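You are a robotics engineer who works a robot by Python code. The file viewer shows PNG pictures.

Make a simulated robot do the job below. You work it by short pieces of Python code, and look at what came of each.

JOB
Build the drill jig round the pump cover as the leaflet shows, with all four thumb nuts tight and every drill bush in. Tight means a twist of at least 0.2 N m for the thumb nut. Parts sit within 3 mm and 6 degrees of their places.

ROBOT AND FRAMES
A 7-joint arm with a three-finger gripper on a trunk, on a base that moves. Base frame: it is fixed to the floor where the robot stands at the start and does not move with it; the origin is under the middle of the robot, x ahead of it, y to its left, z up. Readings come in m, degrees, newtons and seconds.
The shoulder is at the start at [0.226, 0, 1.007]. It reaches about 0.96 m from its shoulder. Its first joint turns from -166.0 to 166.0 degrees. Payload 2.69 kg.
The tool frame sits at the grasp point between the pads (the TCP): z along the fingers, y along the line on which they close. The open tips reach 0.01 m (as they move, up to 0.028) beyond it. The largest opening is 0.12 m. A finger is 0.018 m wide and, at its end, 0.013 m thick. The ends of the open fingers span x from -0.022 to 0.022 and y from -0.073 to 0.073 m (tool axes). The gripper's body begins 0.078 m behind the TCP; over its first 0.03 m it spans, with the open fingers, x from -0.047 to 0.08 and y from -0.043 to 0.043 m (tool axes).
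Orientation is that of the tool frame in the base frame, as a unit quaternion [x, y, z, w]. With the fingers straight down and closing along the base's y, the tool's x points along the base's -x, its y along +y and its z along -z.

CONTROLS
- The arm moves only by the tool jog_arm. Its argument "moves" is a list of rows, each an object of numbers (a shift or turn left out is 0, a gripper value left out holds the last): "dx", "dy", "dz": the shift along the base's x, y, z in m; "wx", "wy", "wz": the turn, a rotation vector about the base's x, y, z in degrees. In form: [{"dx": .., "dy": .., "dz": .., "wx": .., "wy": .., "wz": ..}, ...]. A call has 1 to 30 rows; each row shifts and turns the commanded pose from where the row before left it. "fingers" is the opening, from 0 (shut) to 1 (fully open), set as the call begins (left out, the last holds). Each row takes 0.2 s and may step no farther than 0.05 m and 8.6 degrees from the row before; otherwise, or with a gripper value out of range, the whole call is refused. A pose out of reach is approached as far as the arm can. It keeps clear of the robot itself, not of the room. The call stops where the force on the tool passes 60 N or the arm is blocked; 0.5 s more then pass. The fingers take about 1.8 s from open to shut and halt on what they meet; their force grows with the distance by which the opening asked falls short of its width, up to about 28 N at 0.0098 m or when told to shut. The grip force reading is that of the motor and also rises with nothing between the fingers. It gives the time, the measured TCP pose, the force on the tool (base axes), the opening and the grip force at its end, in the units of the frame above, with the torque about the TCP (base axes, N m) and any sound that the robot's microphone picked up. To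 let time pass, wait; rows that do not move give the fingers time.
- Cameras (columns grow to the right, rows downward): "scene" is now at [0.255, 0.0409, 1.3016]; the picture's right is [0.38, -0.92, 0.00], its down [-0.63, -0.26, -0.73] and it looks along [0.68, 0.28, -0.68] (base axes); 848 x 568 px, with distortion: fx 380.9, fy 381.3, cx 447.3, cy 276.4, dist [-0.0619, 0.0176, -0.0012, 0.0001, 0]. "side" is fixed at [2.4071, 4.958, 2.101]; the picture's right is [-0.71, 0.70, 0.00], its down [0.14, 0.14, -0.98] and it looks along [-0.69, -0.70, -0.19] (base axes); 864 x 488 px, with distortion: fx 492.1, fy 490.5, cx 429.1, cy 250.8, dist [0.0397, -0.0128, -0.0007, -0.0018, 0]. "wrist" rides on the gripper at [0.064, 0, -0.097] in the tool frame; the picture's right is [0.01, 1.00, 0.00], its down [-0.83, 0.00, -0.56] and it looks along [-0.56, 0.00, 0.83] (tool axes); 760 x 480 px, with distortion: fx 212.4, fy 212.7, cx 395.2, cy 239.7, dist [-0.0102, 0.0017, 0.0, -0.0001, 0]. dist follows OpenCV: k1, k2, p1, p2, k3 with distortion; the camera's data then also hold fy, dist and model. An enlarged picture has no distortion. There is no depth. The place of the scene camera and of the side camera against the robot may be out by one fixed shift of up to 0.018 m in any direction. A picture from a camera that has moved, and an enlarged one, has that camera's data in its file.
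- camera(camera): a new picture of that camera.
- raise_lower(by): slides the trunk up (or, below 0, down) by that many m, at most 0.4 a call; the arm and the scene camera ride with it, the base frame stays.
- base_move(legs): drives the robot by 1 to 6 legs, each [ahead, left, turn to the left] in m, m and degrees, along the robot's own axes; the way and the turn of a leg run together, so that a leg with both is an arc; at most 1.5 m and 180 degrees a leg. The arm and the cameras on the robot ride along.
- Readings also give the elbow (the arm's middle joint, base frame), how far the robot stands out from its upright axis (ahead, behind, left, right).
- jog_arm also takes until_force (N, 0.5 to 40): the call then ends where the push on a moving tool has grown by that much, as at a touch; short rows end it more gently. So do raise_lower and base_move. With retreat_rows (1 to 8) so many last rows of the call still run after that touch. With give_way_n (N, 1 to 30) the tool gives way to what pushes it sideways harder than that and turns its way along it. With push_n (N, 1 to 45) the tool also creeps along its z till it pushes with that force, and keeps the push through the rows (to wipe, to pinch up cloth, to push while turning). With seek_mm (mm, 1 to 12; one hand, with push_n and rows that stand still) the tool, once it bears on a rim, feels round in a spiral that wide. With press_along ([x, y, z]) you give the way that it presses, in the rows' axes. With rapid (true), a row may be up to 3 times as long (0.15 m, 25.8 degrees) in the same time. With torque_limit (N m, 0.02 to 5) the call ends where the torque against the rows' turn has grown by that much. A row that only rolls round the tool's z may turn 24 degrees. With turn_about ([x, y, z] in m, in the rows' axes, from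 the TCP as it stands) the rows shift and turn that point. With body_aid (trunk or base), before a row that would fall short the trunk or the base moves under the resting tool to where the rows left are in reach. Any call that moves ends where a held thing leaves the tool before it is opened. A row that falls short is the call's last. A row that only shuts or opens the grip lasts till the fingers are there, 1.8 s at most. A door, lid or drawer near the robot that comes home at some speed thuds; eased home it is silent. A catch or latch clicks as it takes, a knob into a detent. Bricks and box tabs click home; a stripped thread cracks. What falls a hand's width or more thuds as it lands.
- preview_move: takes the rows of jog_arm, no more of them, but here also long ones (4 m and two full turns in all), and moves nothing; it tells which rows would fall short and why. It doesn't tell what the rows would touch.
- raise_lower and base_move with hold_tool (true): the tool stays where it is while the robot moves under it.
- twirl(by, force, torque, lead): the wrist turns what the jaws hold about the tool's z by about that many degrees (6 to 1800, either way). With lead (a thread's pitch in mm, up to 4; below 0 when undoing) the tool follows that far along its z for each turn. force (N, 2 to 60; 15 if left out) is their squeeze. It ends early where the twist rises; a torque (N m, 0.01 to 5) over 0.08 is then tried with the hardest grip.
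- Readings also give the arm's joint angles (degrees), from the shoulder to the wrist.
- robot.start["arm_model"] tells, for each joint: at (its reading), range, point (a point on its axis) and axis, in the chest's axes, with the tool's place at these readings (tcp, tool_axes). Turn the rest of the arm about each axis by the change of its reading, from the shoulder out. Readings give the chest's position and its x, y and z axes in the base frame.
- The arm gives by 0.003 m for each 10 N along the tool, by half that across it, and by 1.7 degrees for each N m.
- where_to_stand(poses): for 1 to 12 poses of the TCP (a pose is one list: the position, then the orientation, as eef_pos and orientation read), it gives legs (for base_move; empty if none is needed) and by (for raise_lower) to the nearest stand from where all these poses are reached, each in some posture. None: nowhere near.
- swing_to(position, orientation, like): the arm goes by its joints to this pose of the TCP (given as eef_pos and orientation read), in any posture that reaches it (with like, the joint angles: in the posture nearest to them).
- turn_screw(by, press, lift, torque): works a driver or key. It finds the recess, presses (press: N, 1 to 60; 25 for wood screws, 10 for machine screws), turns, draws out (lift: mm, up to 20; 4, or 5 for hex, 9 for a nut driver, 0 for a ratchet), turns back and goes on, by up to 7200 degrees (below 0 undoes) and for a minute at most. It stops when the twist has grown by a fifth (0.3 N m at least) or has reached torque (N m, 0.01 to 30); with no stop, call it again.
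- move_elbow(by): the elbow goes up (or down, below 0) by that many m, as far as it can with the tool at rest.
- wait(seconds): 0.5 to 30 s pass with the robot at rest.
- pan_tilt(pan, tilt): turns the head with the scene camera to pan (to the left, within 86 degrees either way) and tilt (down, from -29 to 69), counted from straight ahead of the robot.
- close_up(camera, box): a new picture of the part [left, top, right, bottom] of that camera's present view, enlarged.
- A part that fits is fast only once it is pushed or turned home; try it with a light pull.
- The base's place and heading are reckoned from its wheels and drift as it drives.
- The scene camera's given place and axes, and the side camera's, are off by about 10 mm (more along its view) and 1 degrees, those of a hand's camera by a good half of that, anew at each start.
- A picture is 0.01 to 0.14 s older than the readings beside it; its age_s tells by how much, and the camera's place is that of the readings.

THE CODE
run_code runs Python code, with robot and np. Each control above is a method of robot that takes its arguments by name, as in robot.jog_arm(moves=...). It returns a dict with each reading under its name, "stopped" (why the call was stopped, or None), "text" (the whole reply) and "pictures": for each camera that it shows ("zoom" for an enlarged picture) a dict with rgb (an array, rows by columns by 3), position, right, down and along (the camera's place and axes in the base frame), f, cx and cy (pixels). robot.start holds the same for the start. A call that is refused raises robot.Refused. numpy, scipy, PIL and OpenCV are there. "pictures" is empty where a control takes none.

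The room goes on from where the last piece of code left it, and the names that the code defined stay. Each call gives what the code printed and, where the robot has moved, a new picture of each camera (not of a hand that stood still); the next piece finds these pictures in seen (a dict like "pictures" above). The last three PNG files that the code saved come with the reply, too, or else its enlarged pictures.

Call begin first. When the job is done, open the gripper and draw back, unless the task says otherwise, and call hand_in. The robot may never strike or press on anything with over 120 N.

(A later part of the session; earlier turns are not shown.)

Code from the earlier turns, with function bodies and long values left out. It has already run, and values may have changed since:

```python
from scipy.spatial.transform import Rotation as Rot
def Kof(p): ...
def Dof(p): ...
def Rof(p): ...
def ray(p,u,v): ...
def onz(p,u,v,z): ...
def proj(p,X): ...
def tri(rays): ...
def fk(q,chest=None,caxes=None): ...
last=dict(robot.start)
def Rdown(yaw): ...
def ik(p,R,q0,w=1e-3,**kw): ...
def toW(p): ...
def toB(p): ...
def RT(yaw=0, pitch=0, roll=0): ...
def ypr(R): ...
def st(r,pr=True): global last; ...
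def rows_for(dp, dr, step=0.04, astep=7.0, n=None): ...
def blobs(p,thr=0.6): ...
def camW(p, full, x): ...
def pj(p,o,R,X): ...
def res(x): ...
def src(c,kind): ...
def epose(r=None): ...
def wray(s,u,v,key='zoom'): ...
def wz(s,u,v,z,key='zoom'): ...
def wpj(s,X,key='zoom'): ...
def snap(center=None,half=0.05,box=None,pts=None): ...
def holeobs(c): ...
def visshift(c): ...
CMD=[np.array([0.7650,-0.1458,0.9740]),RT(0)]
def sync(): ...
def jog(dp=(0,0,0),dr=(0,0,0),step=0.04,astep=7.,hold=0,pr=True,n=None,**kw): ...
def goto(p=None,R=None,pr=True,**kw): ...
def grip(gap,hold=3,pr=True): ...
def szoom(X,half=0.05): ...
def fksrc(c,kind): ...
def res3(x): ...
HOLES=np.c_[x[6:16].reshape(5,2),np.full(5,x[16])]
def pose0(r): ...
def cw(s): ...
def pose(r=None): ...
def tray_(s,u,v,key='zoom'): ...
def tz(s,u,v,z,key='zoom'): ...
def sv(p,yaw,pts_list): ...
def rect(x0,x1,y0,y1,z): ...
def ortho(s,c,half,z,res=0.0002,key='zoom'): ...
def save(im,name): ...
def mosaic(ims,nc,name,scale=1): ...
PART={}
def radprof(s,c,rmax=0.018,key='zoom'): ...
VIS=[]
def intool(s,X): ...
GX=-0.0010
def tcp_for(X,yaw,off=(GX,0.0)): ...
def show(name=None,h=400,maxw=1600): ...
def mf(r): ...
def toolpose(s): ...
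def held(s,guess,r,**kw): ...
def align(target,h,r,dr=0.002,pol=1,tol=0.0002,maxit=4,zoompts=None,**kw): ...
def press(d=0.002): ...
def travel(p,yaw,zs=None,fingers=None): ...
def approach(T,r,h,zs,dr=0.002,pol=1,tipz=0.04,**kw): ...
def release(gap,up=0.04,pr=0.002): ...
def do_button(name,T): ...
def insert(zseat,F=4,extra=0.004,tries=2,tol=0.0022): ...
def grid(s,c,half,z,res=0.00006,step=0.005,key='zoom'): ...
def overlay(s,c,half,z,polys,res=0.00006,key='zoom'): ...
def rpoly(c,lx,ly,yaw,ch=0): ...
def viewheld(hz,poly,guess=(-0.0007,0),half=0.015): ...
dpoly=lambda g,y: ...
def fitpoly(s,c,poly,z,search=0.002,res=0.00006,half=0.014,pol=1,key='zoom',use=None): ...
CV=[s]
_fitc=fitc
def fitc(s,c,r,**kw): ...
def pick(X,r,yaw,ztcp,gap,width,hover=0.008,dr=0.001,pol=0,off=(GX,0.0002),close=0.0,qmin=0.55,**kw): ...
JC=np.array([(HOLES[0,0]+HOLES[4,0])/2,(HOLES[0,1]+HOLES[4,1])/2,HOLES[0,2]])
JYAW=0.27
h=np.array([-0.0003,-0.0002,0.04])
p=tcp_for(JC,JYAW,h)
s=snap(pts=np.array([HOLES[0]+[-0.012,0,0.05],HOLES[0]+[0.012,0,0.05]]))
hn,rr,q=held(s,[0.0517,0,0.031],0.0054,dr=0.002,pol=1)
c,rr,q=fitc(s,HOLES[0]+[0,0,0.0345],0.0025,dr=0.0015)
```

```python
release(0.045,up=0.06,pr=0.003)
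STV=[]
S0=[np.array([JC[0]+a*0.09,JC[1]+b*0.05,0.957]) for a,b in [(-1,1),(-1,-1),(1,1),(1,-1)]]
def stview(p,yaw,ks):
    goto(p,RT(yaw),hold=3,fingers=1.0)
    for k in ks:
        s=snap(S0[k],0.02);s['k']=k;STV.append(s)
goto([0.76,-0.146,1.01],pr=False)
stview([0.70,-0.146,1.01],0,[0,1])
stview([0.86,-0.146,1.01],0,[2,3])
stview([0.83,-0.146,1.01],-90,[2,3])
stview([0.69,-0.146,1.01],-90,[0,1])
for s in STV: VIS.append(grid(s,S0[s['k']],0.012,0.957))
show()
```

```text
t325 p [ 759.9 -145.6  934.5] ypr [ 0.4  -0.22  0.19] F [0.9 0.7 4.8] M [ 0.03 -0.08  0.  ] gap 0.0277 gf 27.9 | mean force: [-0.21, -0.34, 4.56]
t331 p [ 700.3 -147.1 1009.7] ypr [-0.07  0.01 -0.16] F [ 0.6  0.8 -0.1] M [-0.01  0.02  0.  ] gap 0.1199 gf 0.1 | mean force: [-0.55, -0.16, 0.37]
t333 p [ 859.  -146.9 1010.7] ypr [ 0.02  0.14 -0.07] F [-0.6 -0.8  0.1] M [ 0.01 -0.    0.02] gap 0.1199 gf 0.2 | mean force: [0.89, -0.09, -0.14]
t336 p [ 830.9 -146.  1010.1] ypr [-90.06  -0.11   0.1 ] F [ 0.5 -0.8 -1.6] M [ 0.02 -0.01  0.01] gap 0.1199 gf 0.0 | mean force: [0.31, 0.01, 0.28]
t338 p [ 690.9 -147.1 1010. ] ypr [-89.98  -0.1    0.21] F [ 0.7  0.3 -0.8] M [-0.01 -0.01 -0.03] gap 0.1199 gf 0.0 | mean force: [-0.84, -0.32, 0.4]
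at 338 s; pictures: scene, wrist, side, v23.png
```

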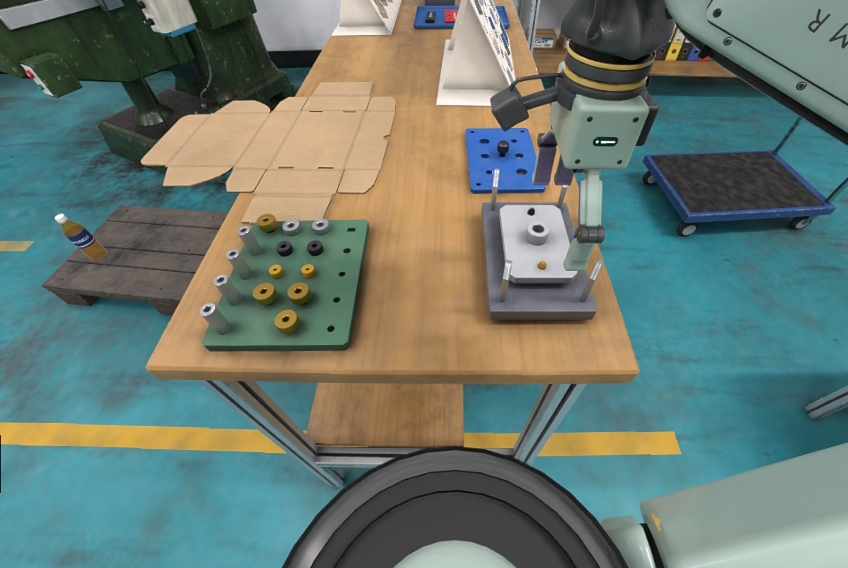

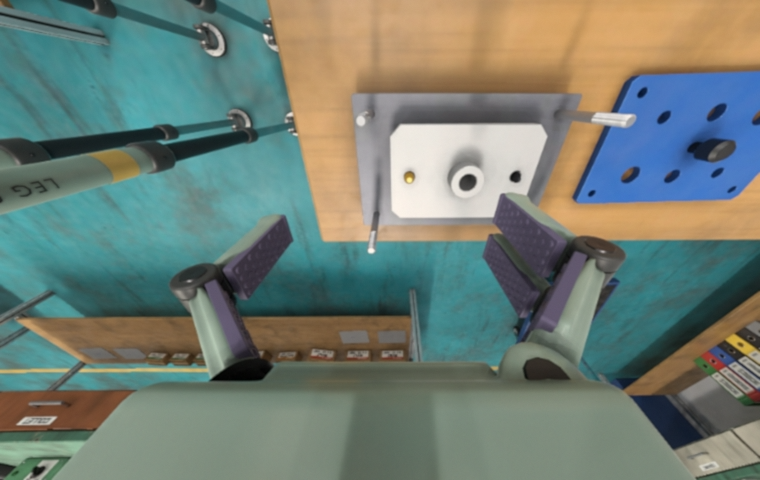

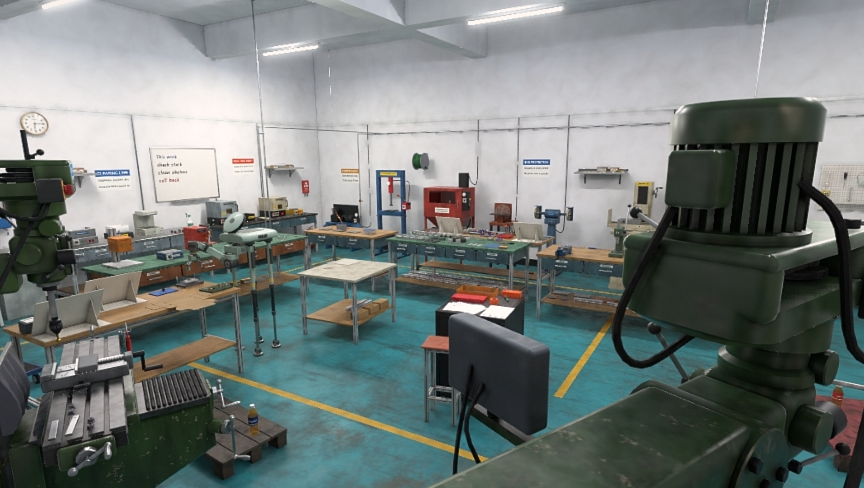

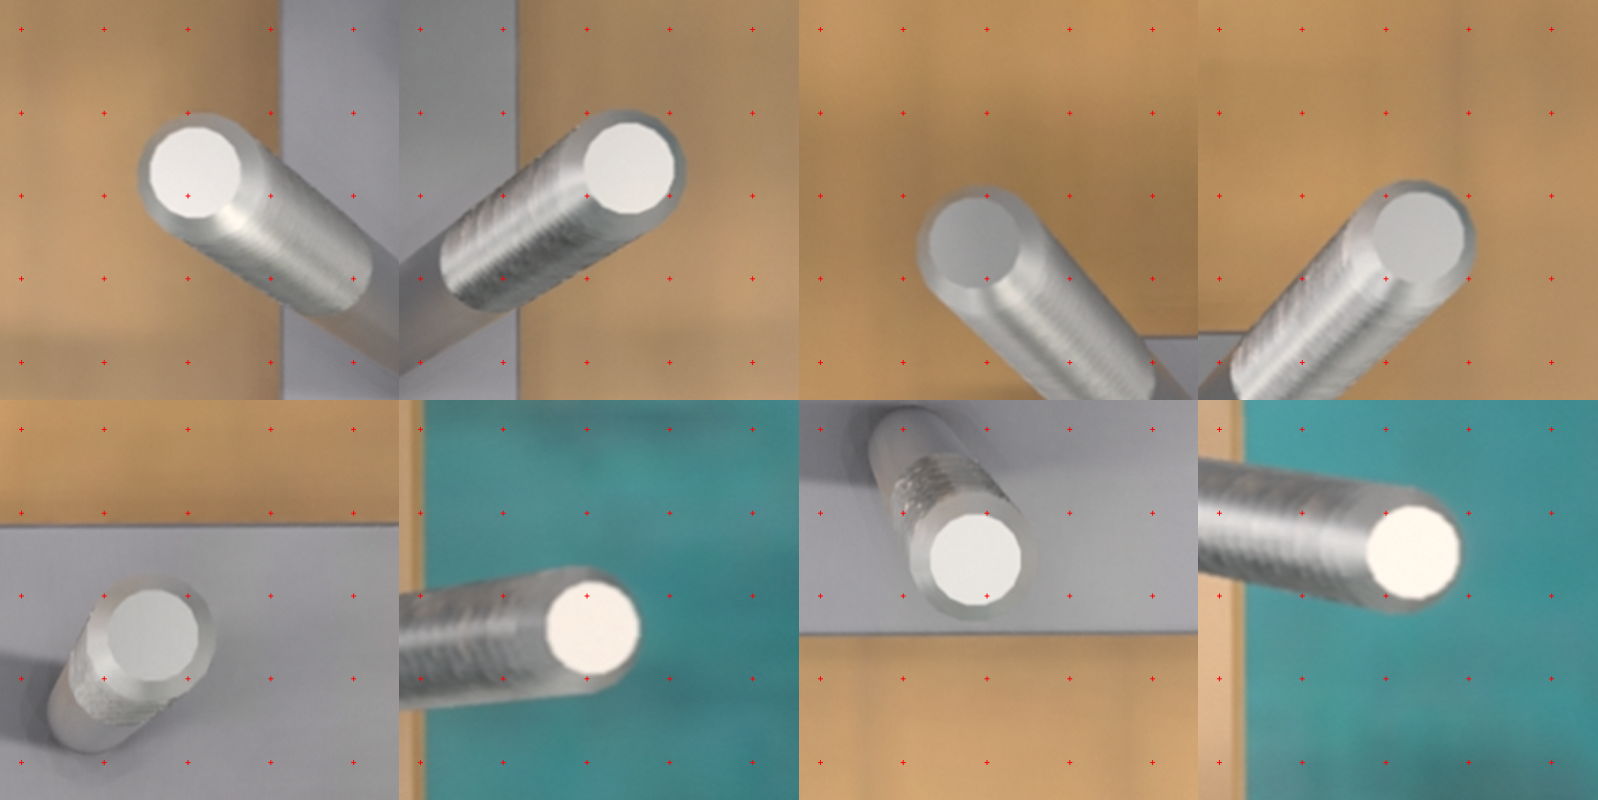

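```python
pp=[(195,172),(629-399,168),(974-799,242),(1419-1198,236),(153,635-400),(593-399,628-400),(975-799,559-400),(1413-1198,552-400)]
RS={k:[] for k in range(4)}
for s,(j,i) in zip(STV,pp):
    c0=S0[s['k']];g=np.array([c0[0]+0.012-i*0.00006,c0[1]+0.012-j*0.00006,0.957])
    c,rr,q=fitc(s,g,0.0027,dr=0.0005,show=False)
    o,_=cw(s);d=c-o;RS[s['k']].append((o,d/np.linalg.norm(d)));print(s['k'],c*1000,rr*2000,q)
STUD=[]
for k in range(4):
    X,e=tri(RS[k]);STUD.append(X);print(k,X*1000,np.array(e)*1000,(X-JC)*1000)
z=szoom([0.65,0.25,0.88],0.04);VIS.append(z['rgb'])
VIS.append(szoom(JC+[-0.09,0.05,0.04],0.04)['rgb']);show(h=500)
```

```text
0 [671.4089 -95.4646 957.    ] 5.454660092744152 0.9833333333333333
1 [ 671.6591 -197.5461  957.    ] 5.457430717418979 0.9916666666666667
2 [847.1742 -94.2907 957.    ] 5.459573580003775 0.975
3 [ 847.5098 -197.0016  957.    ] 5.4624413969784875 0.9666666666666667
2 [847.6258 -92.9136 957.    ] 5.473359489363195 0.9916666666666667
3 [ 848.0721 -195.361   957.    ] 5.53951460982925 1.0
0 [672.1805 -94.3352 957.    ] 5.4650551402686 1.0
1 [ 672.6111 -196.6605  957.    ] 5.550011608344589 1.0
0 [671.9168 -94.5943 954.4862] [0.0993 0.0993] [-87.846   51.152   75.0925]
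1 [ 672.2611 -198.4235  954.5658] [0.0477 0.0477] [-87.5017 -52.6771  75.1721]
2 [848.0551 -93.2244 953.9608] [0.1643 0.1643] [88.2923 52.522  74.5671]
3 [ 848.5515 -198.0904  953.4862] [0.1666 0.1666] [ 88.7887 -52.3441  74.0925]
at 338 s; pictures: v24.png
```

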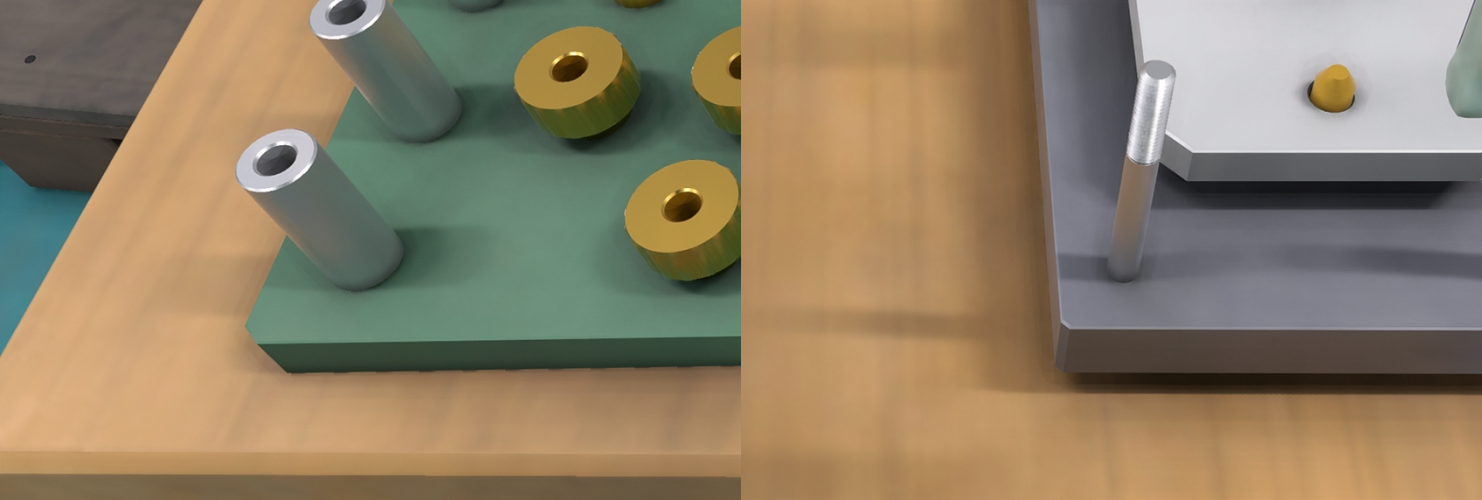

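```python
RJ=Rot.from_euler('z',JYAW,degrees=True).as_matrix()
STUD=[JC+RJ@np.array([a*0.088,b*0.052,0.0748]) for a,b in [(-1,1),(-1,-1),(1,1),(1,-1)]]
def get_spacer(name):
    X=PART[name].copy();X[2]=0.9122
    h,s=pick(X,0.0085,-90,0.9223,0.030,0.017,dr=0.0007)
    r=jog([0,0,0.03],step=0.003,hold=3)
    s=snap(CMD[0]+[0,0,-0.025],0.025)
    h1,rr,q=held(s,h,0.0085,dr=0.0007);print(' held',h1*1000,rr*2000,q)
    VIS.append(s['zoom']['rgb'])
    return h1 if q>0.4 else h
try:
    h=get_spacer('sp1')
    T=STUD[2]
    travel(tcp_for(T,-90,h),-90,zs=1.05)
    s=approach(T,0.0028,h,[1.06,1.05,1.015],dr=0.0011,pol=0,tipz=0.056)
    VIS.append(s['zoom']['rgb'])
    VIS.append(szoom(T,0.04)['rgb'])
finally: show(h=300)
```

```text
pick [631.9 260.7 912.2] dia 17.0 q 0.90 d [-0.34 -0.69]
t344 p [631.8 262.  921.6] ypr [-90.05  -0.07   0.03] F [ 0.5  0.1 -0.9] M [0.   0.02 0.05] gap 0.0303 gf 0.1 | mean force: [-0.17, -0.06, -0.14]
t346 p [631.8 262.  921.6] ypr [-90.05  -0.07   0.03] F [-0.9  0.  -0.6] M [-0.01 -0.01  0.  ] gap 0.0169 gf 27.9 | mean force: [0.09, 0.1, 0.02]
 held [-1.05  0.03  9.37] dia 17.0 q 0.97
t348 p [632.2 261.6 951.7] ypr [-90.12  -0.1    0.02] F [-0.1  0.3 -0.6] M [0.01 0.04 0.02] gap 0.0161 gf 28.5 | mean force: [-0.48, 0.13, -0.57]
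 held [0.2221 0.368  9.3688] 17.037051117765586 0.9583333333333334
 align [847.9 -93.6 954.2] dia 5.6 q 1.00 d [-0.97 -1.02]
 align [848.  -93.6 954.2] dia 5.6 q 1.00 d [-0.28  0.39]
at 356 s; pictures: scene, wrist, side, v25.png
```

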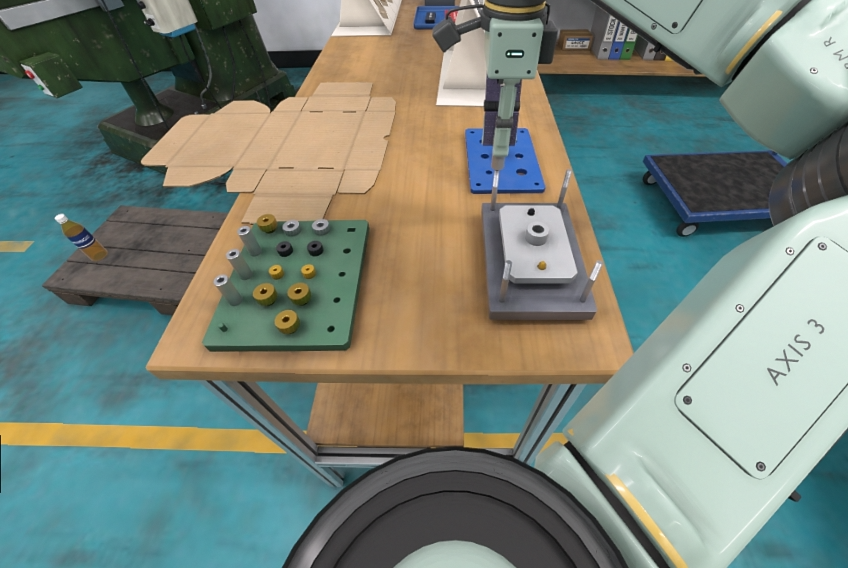

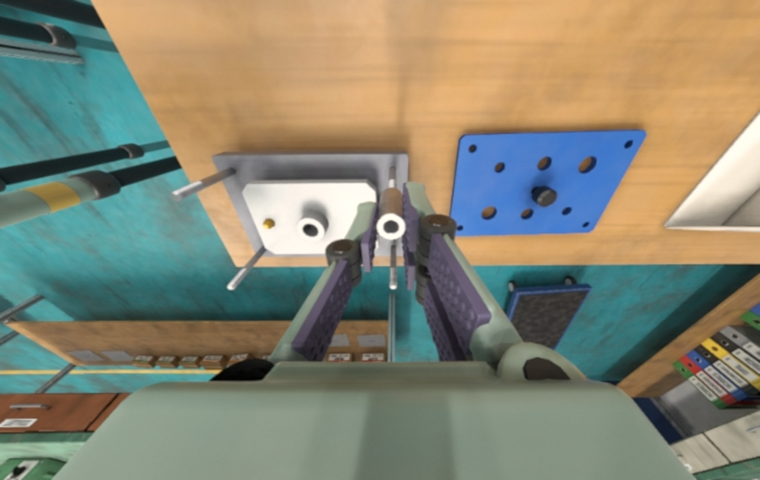

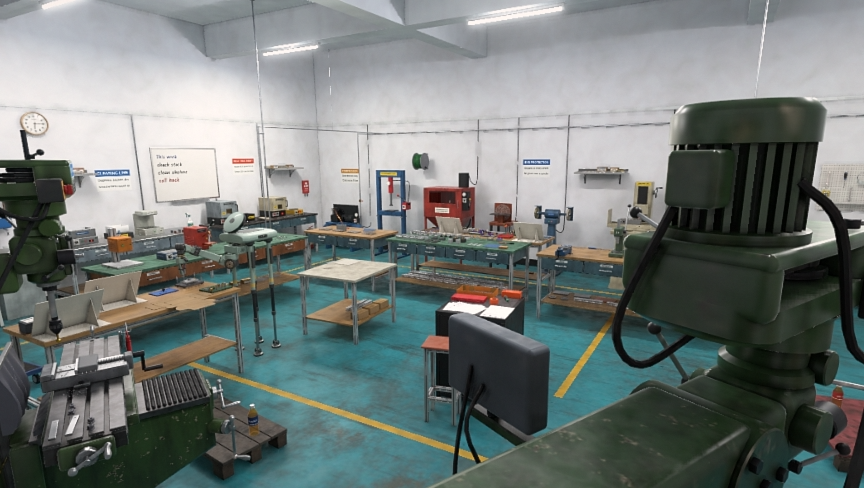

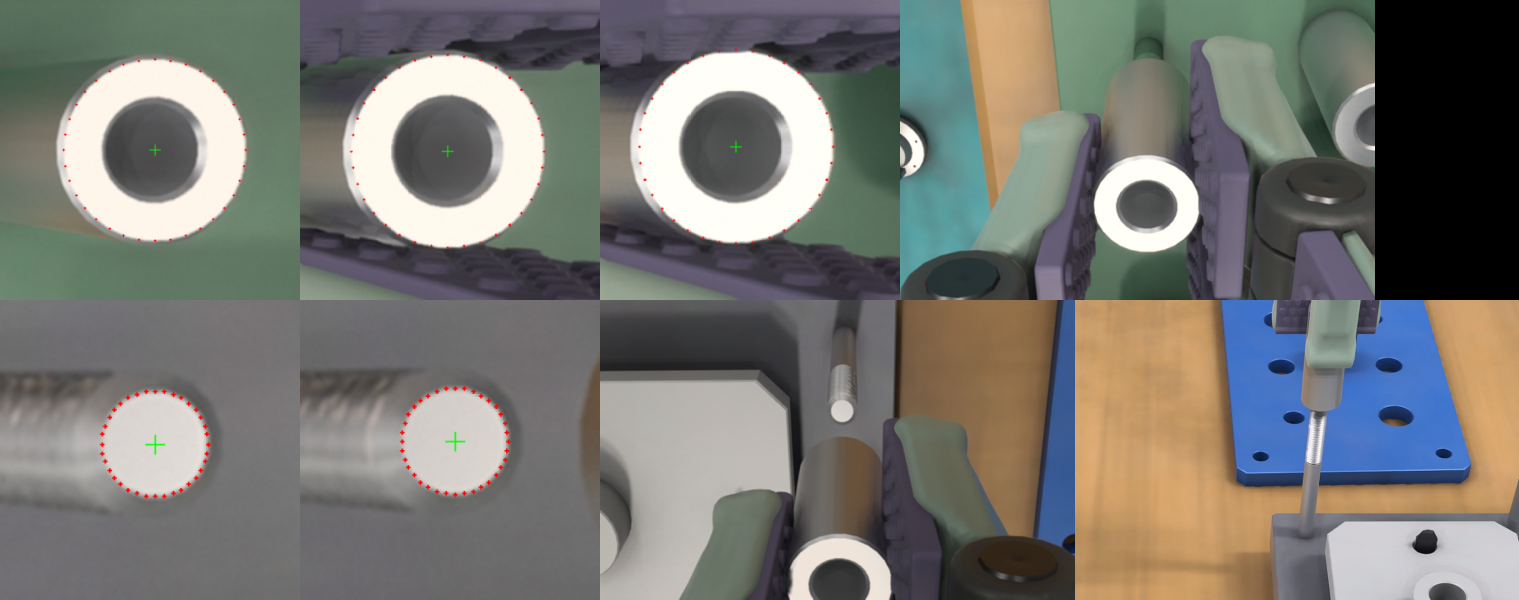

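```python
def slide(z_in,zseat,F=5):
    r=jog([0,0,z_in-CMD[0][2]],step=0.001,until_force=F,hold=2)
    if r['stopped']:
        r=jog([0,0,-0.0025],step=0.001,hold=4)
        if mf(r)[2]>3:
            jog([0,0,0.0025],hold=2,pr=False);return False
    r=jog([0,0,zseat+0.005-CMD[0][2]],step=0.003,until_force=F+1,hold=2)
    if r['stopped']: return False
    return insert(zseat,F=F)
ok=slide(1.003,0.935)
if ok: release(0.028,up=0.06)
VIS.append(szoom(T+[0,0,-0.04],0.06)['rgb']);show()
```

```text
t359 p [ 846.8  -93.2 1003. ] ypr [-90.06  -0.11   0.11] F [-0.6 -0.3 -0.1] M [-0.01 -0.01  0.03] gap 0.0161 gf 27.8 | mean force: [-0.24, 0.01, -0.4]
t364 p [846.8 -93.7 939.6] ypr [-90.18  -0.     0.06] F [ 0.   0.1 -1.2] M [ 0.03 -0.04  0.04] gap 0.0161 gf 27.8 | mean force: [-0.09, 0.23, -1.0]
t366 p [847.3 -93.6 936.3] ypr [-90.12  -0.05   0.11] F [-0.6  0.   1.7] M [-0.   -0.02  0.03] gap 0.0161 gf 28.1 | stopped in row 8: the force on the tool changed by as much as was asked; the commanded pose now lies on the row's line, as far along as the tool got
 insert z 936.3 want 935.0 True
t367 p [847.1 -93.4 935.7] ypr [-90.04  -0.06   0.11] F [-0.4 -0.5  4.4] M [ 0.01 -0.01 -0.04] gap 0.0161 gf 27.9 | mean force: [0.18, -0.27, 4.53]
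at 371 s; pictures: scene, wrist, side, v26.png
```

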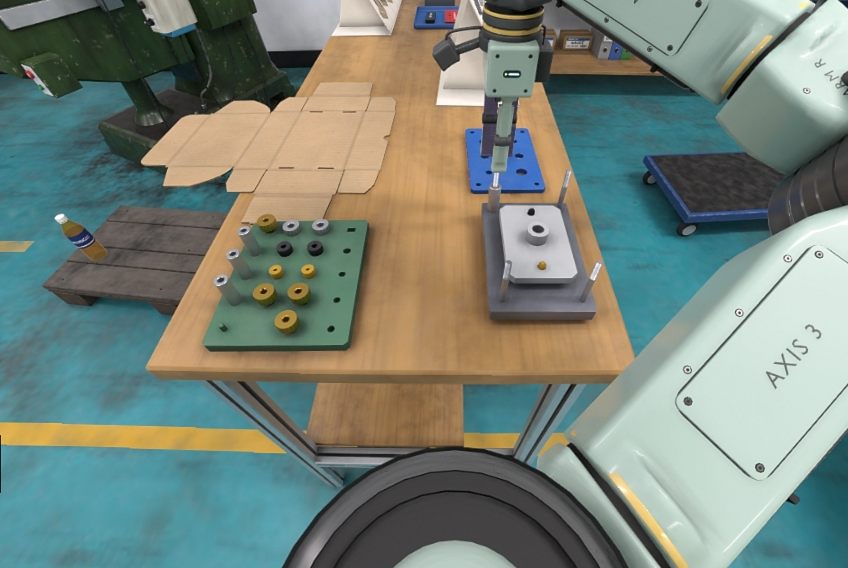

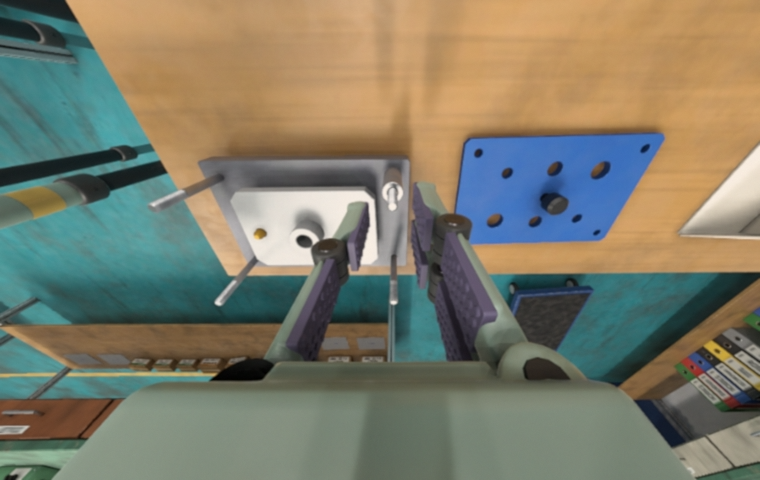

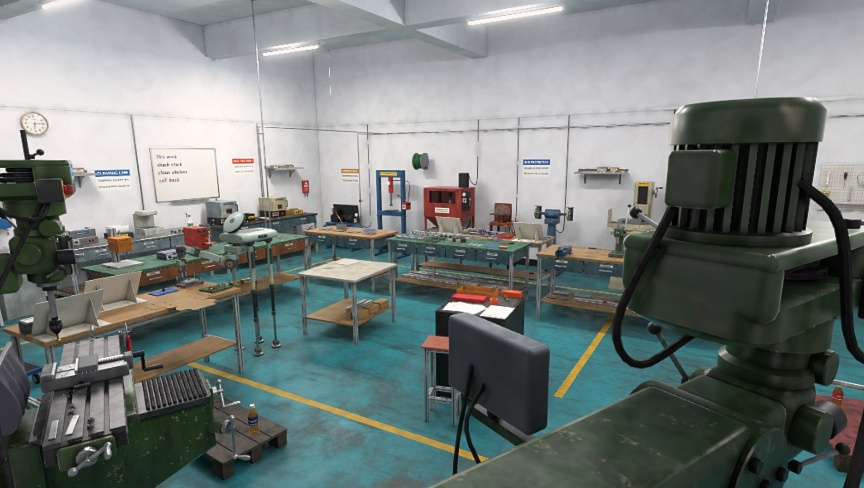

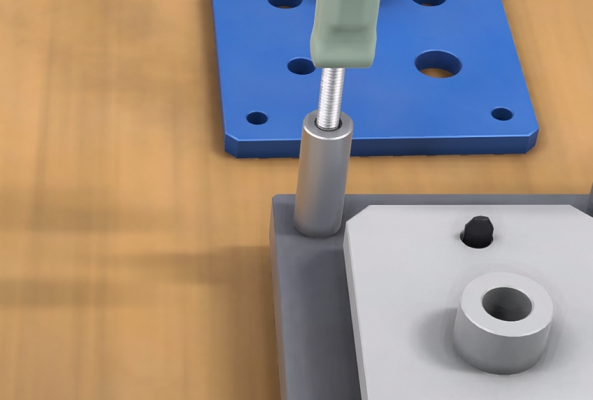

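```python
def do_spacer(name,k):
    h=get_spacer(name)
    T=STUD[k]
    travel(tcp_for(T,-90,h),-90,zs=1.05)
    s=approach(T,0.0028,h,[1.06,1.05,1.015],dr=0.0011,pol=0,tipz=0.056)
    ok=slide(1.003,0.9355)
    if ok: release(0.028,up=0.06)
    VIS.append(szoom(T+[0,0,-0.04],0.06)['rgb'])
    return ok
try: ok=do_spacer('sp2',3)
finally: show(h=260)
```

```text
pick [676.9 261.7 912.2] dia 17.0 q 0.92 d [1.37 0.23]
t377 p [677.4 263.5 921.3] ypr [-90.17  -0.02   0.09] F [0.1 0.1 0. ] M [ 0.01 -0.01  0.  ] gap 0.0299 gf 0.0 | mean force: [-0.01, 0.43, -0.68]
t379 p [676.9 263.6 921.6] ypr [-90.11   0.06  -0.37] F [0.2 0.1 0.3] M [-0.04  0.02  0.03] gap 0.0159 gf 28.1 | mean force: [-0.16, -0.36, 0.04]
 held [-0.41  0.24  9.44] dia 17.0 q 0.98
t382 p [677.1 263.1 951.7] ypr [-90.09  -0.01  -0.35] F [ 0.4  0.7 -0.9] M [0.02 0.01 0.  ] gap 0.0159 gf 27.7 | mean force: [0.11, 0.28, -0.25]
 held [-0.3692  0.2836  9.4413] 16.994885059452354 0.9583333333333334
 align [ 848.4 -197.3  954.2] dia 5.6 q 1.00 d [ 1.12 -0.03]
 align [ 847.9 -198.   954.2] dia 5.6 q 1.00 d [0.34 0.09]
t393 p [ 848.4 -196.5 1002.4] ypr [-90.06  -0.15  -0.11] F [-1.2  0.2 -1.7] M [-0.01  0.01 -0.05] gap 0.0159 gf 28.1 | mean force: [-0.26, -0.76, -0.39]
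t398 p [ 847.8 -197.1  940.4] ypr [-90.01  -0.19  -0.15] F [0.6 0.3 0.4] M [-0.01  0.02  0.01] gap 0.0159 gf 27.2 | mean force: [-0.29, -0.1, -0.49]
t401 p [ 848.3 -196.9  935.5] ypr [-90.07  -0.13   0.  ] F [ 0.6 -0.6  2. ] M [0.02 0.03 0.  ] gap 0.0159 gf 28.2 | stopped in row 10: the force on the tool changed by as much as was asked; the commanded pose now lies on the row's line, as far along as the tool got
 insert z 935.5 want 935.5 True
t402 p [ 848.3 -196.9  935.5] ypr [-90.07  -0.13   0.  ] F [-1.  -0.3  4.4] M [ 0.06  0.02 -0.02] gap 0.0159 gf 28.0 | mean force: [-0.01, 0.23, 4.21]
at 406 s; pictures: scene, wrist, side, v27.png
```

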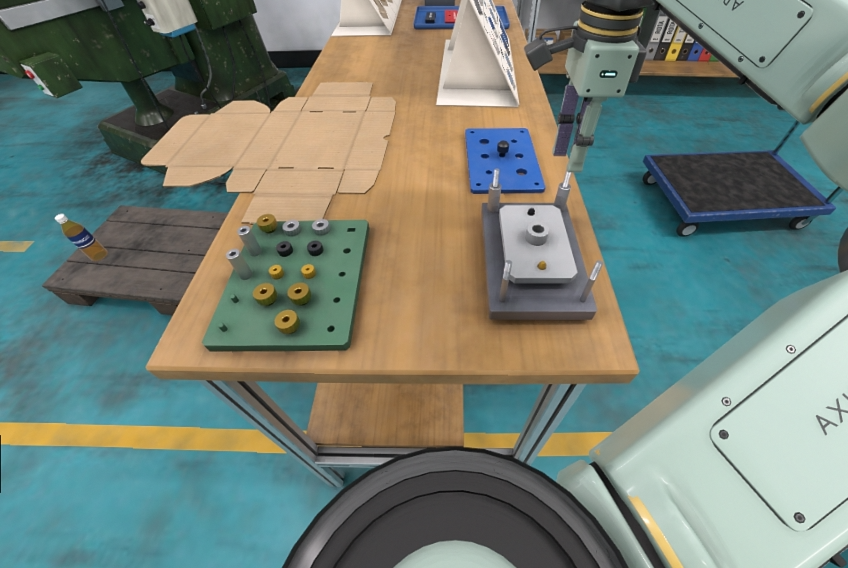

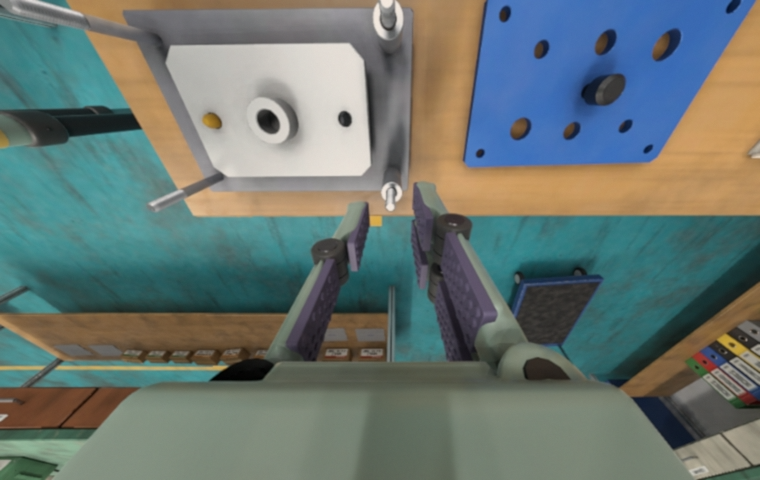

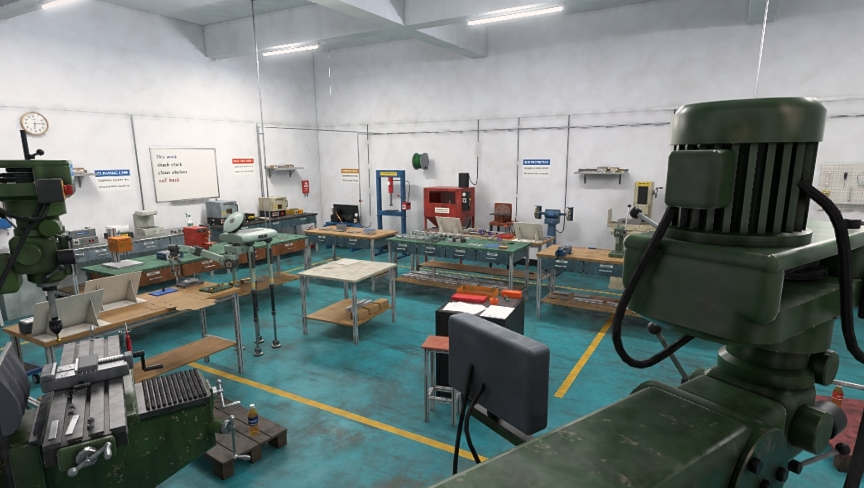

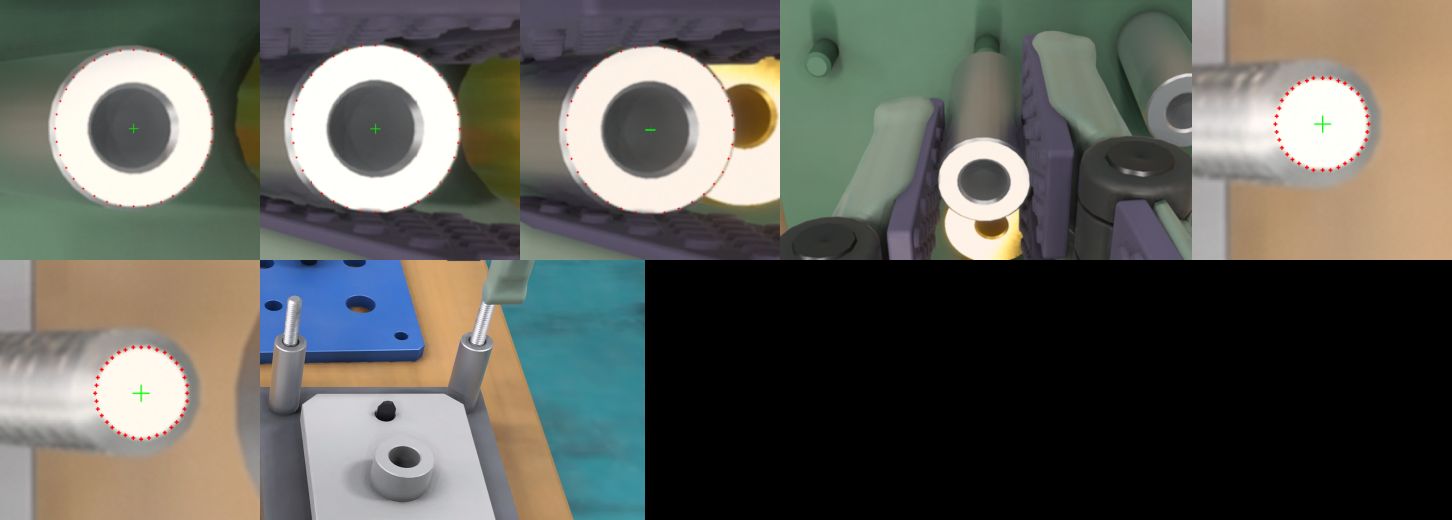

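```python
try:
    ok=do_spacer('sp3',1)
    if ok:
        VIS.clear();ok=do_spacer('sp4',0)
finally: show(h=260)
```

```text
pick [722.6 263.2 912.2] dia 17.7 q 0.78 d [-0.56  2.27]
t412 p [722.  266.5 921.8] ypr [-89.85  -0.01  -0.15] F [ 0.5 -0.9  0.1] M [ 0.02  0.03 -0.01] gap 0.0305 gf 0.0 | mean force: [-0.16, 0.16, 0.17]
t414 p [722.  266.5 921.8] ypr [-89.85  -0.01  -0.15] F [ 0.6  0.4 -0.7] M [ 0.01 -0.05  0.01] gap 0.0168 gf 28.0 | mean force: [-0.05, -0.08, -0.14]
 held [-2.83 -0.05  9.56] dia 17.0 q 0.82
t417 p [721.7 267.  952.3] ypr [-89.95  -0.05  -0.05] F [-0.2 -0.1 -0.8] M [-0.   -0.01  0.04] gap 0.0168 gf 27.8 | mean force: [0.09, -0.41, -0.89]
 held [-2.836  -0.093   9.5608] 16.95696950465215 0.8666666666666667
 align [ 672.1 -198.1  954.2] dia 5.6 q 1.00 d [-0.18  1.25]
 align [ 672.2 -197.9  954.2] dia 5.6 q 1.00 d [-0.17 -0.59]
t428 p [ 672.  -195.2 1004. ] ypr [-89.96  -0.13  -0.18] F [-0.2  0.5 -0.8] M [ 0.01 -0.01 -0.01] gap 0.0168 gf 27.9 | mean force: [-0.07, -0.02, -0.74]
t433 p [ 671.5 -195.7  940.5] ypr [-90.    -0.1   -0.15] F [ 0.   0.1 -0.7] M [-0.02  0.    0.  ] gap 0.0168 gf 28.1 | mean force: [0.35, 0.16, -0.68]
t435 p [ 672.3 -194.8  935.8] ypr [-89.87  -0.02  -0.11] F [0.7 0.  0.1] M [ 0.02 -0.01  0.  ] gap 0.0168 gf 27.2 | stopped in row 9: the force on the tool changed by as much as was asked; the commanded pose now lies on the row's line, as far along as the tool got
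 insert z 935.8 want 935.5 True
t436 p [ 672.5 -195.2  935.9] ypr [-89.89  -0.1   -0.05] F [-0.4 -0.4  4.9] M [-0.01  0.02 -0.03] gap 0.0168 gf 27.4 | mean force: [0.03, -0.06, 5.32]
 pick [767.4 264.6 912.2] dia 17.8 q 0.95 d [0.19 0.75]
t446 p [766.8 265.2 922.2] ypr [-89.87  -0.12  -0.06] F [ 0.1 -0.2 -0.5] M [-0.02  0.01  0.02] gap 0.0297 gf 0.1 | mean force: [-0.11, 0.45, 0.36]
t448 p [766.8 265.2 922.2] ypr [-89.87  -0.12  -0.06] F [ 0.2 -0.1  0.4] M [-0.01  0.03  0.02] gap 0.016 gf 27.7 | mean force: [-0.16, 0.09, -0.05]
 held [-0.72  0.25 10.  ] dia 17.1 q 0.70
t451 p [767.1 265.6 952.9] ypr [-89.88  -0.09   0.  ] F [-0.5  0.3 -0.1] M [-0.01 -0.02  0.03] gap 0.016 gf 27.6 | mean force: [0.01, -0.31, -0.82]
 held [-0.6908  0.2905 10.0017] 17.05949664291432 0.8416666666666667
 align [671.3 -94.1 954.2] dia 5.6 q 1.00 d [1.26 0.57]
 align [672.1 -94.1 954.2] dia 5.6 q 1.00 d [-0.1   0.62]
t462 p [ 672.   -93.8 1003.8] ypr [-89.96   0.04   0.07] F [ 0.2  1.3 -0.6] M [-0.03 -0.02  0.  ] gap 0.016 gf 27.6 | mean force: [-0.65, -0.24, -1.09]
t466 p [671.7 -93.5 940.2] ypr [-89.91   0.06  -0.01] F [-0.9  0.6  0. ] M [ 0.01  0.02 -0.02] gap 0.016 gf 28.4 | mean force: [-0.72, -0.13, -0.85]
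t469 p [671.7 -93.7 935.8] ypr [-89.87   0.12   0.06] F [-0.5  0.2  0.3] M [-0.01 -0.01  0.01] gap 0.016 gf 27.4 | stopped in row 9: the force on the tool changed by as much as was asked; the commanded pose now lies on the row's line, as far along as the tool got
 insert z 935.8 want 935.5 True
t470 p [671.8 -93.3 935.6] ypr [-89.82   0.1    0.04] F [-0.1 -0.2  5.8] M [-0.02 -0.01 -0.01] gap 0.016 gf 27.8 | mean force: [0.19, -0.46, 5.02]
at 473 s; pictures: scene, wrist, side, v28.png
```

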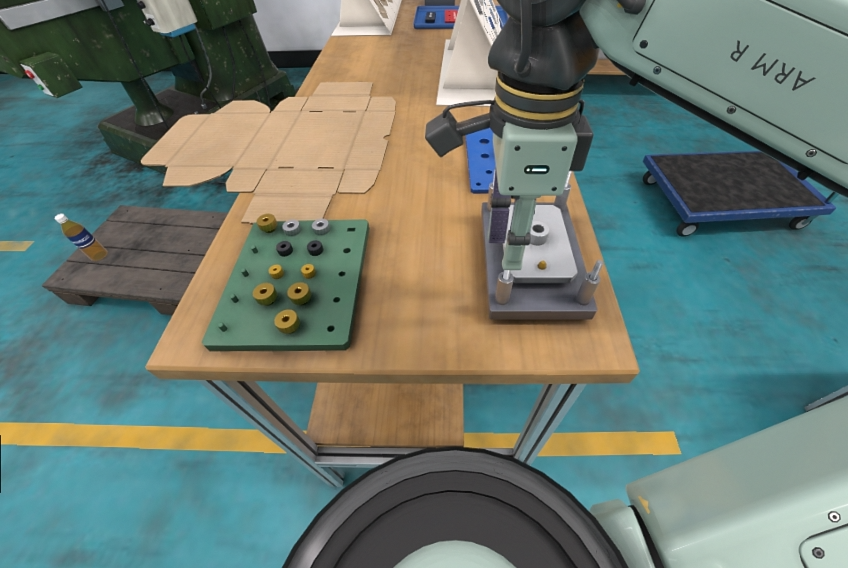

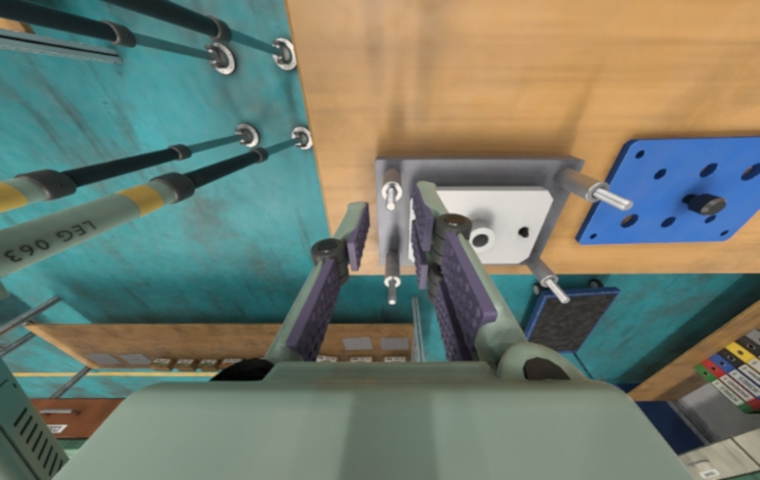

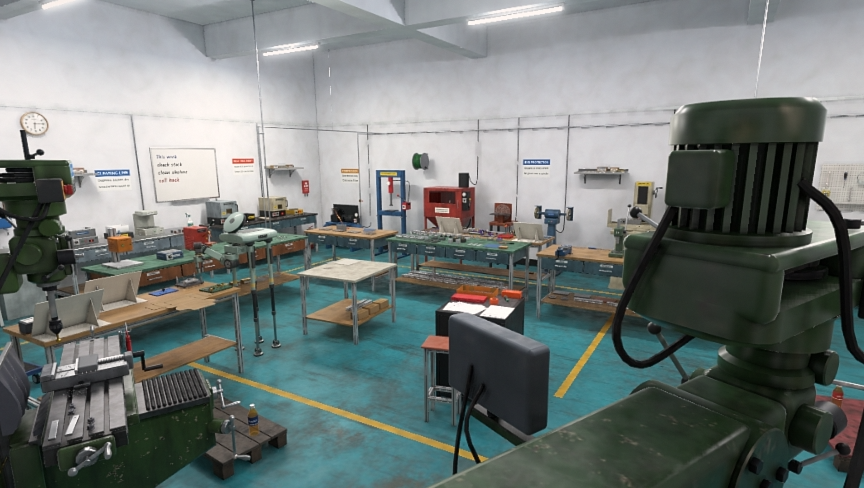

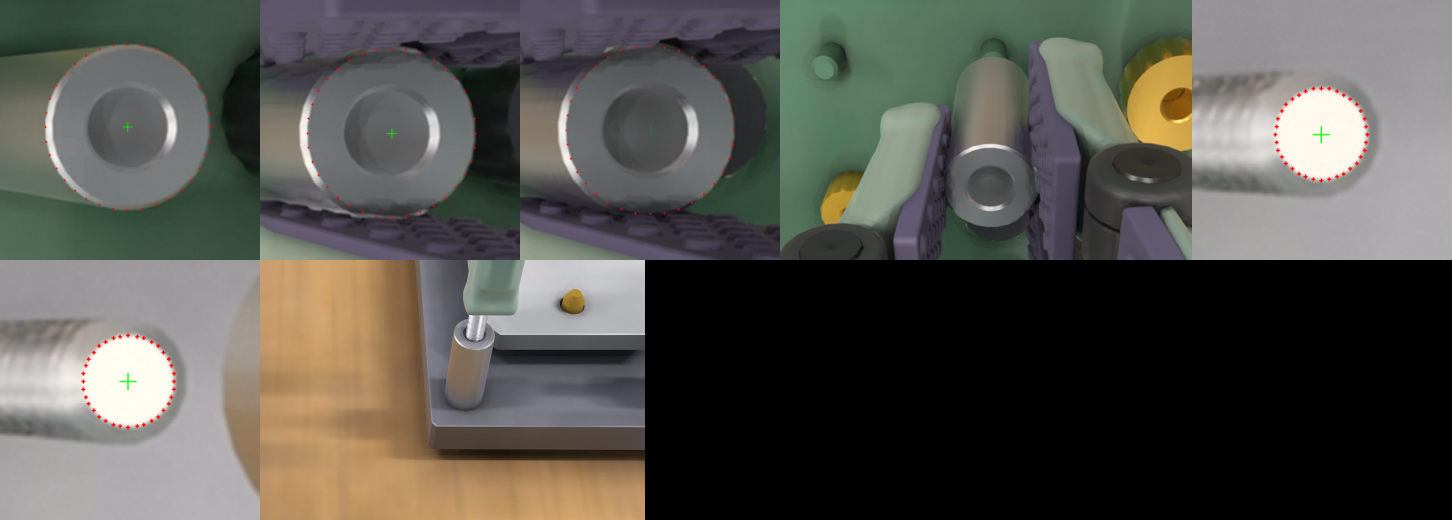

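```python
travel([0.97,-0.135],-90,zs=1.01,fingers=0.11)
goto([1.0,-0.135,0.98],RT(-90),hold=3);print(last['joint angles'],last['elbow'])
BP=[snap(pts=np.array(rect(0.92,1.15,-0.21,-0.06,0.86)))]
print(robot.preview_move(moves=[{'wz':90}])['text'])
goto([1.0,-0.135,0.98],RT(-180),hold=3)
BP.append(snap(pts=np.array(rect(0.92,1.15,-0.21,-0.06,0.86))))
for s in BP: VIS.append(grid(s,[1.03,-0.135],(0.12,0.08),0.86,res=0.0003,step=0.01))
for s in BP: VIS.append(s['zoom']['rgb'])
show(h=800,maxw=1300)
```

```text
t477 p [1000.5 -134.4  980.4] ypr [-89.87  -0.18  -0.  ] F [ 0.5  0.2 -0.1] M [ 0.06 -0.01  0.  ] gap 0.1097 gf 0.1 | mean force: [0.16, -0.03, -0.07]
[36.3, 108.2, -85.7, 51.7, -78.2, 104.5, -72.6] [0.6871, -0.0492, 1.1177]
every row is in reach
t480 p [1000.7 -134.7  980.4] ypr [179.7   -0.26   0.05] F [-0.6 -0.4 -0.3] M [0.02 0.01 0.  ] gap 0.1097 gf 0.0 | mean force: [0.25, 0.22, 0.14]
at 480 s; pictures: scene, wrist, side
```

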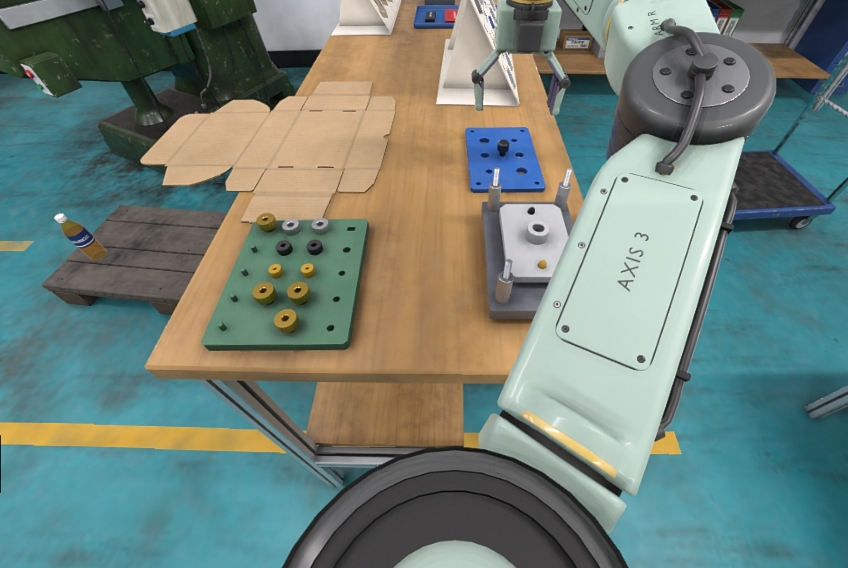

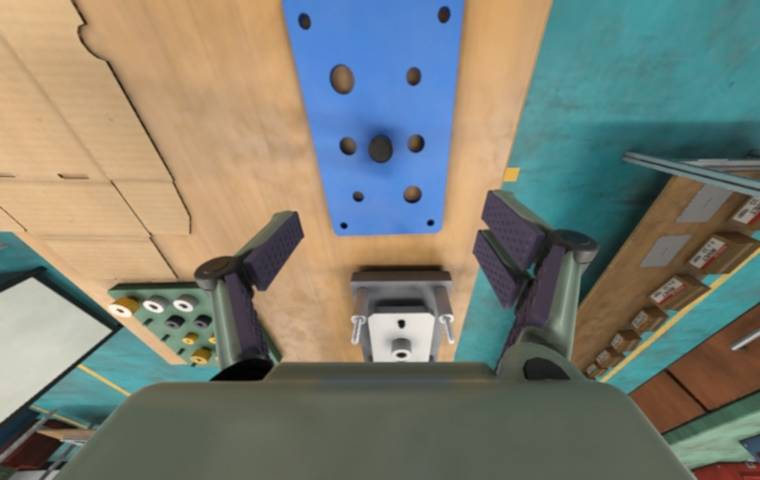

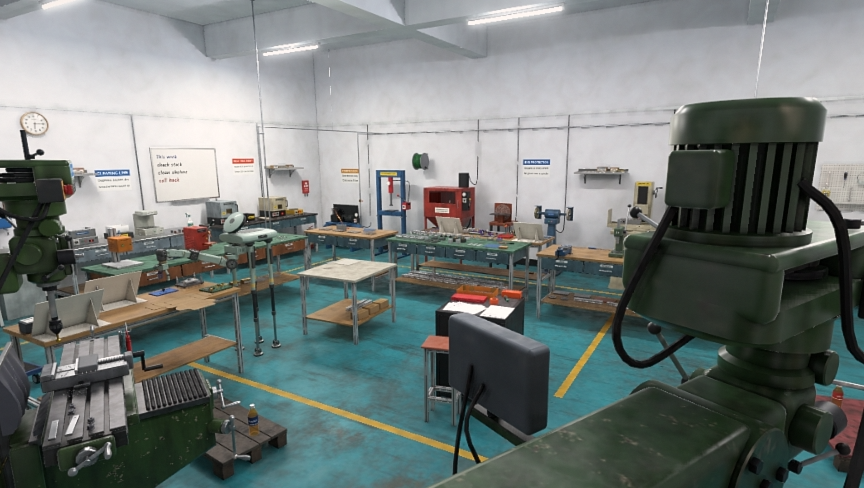

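```python
for s in BP: VIS.append(grid(s,[1.03,-0.135],(0.12,0.08),0.86,res=0.0003,step=0.01))
show(h=800)
for s in BP: VIS.append(s['zoom']['rgb'])
show(h=479)
```

```text
at 480 s; pictures: v30.png, v31.png
```

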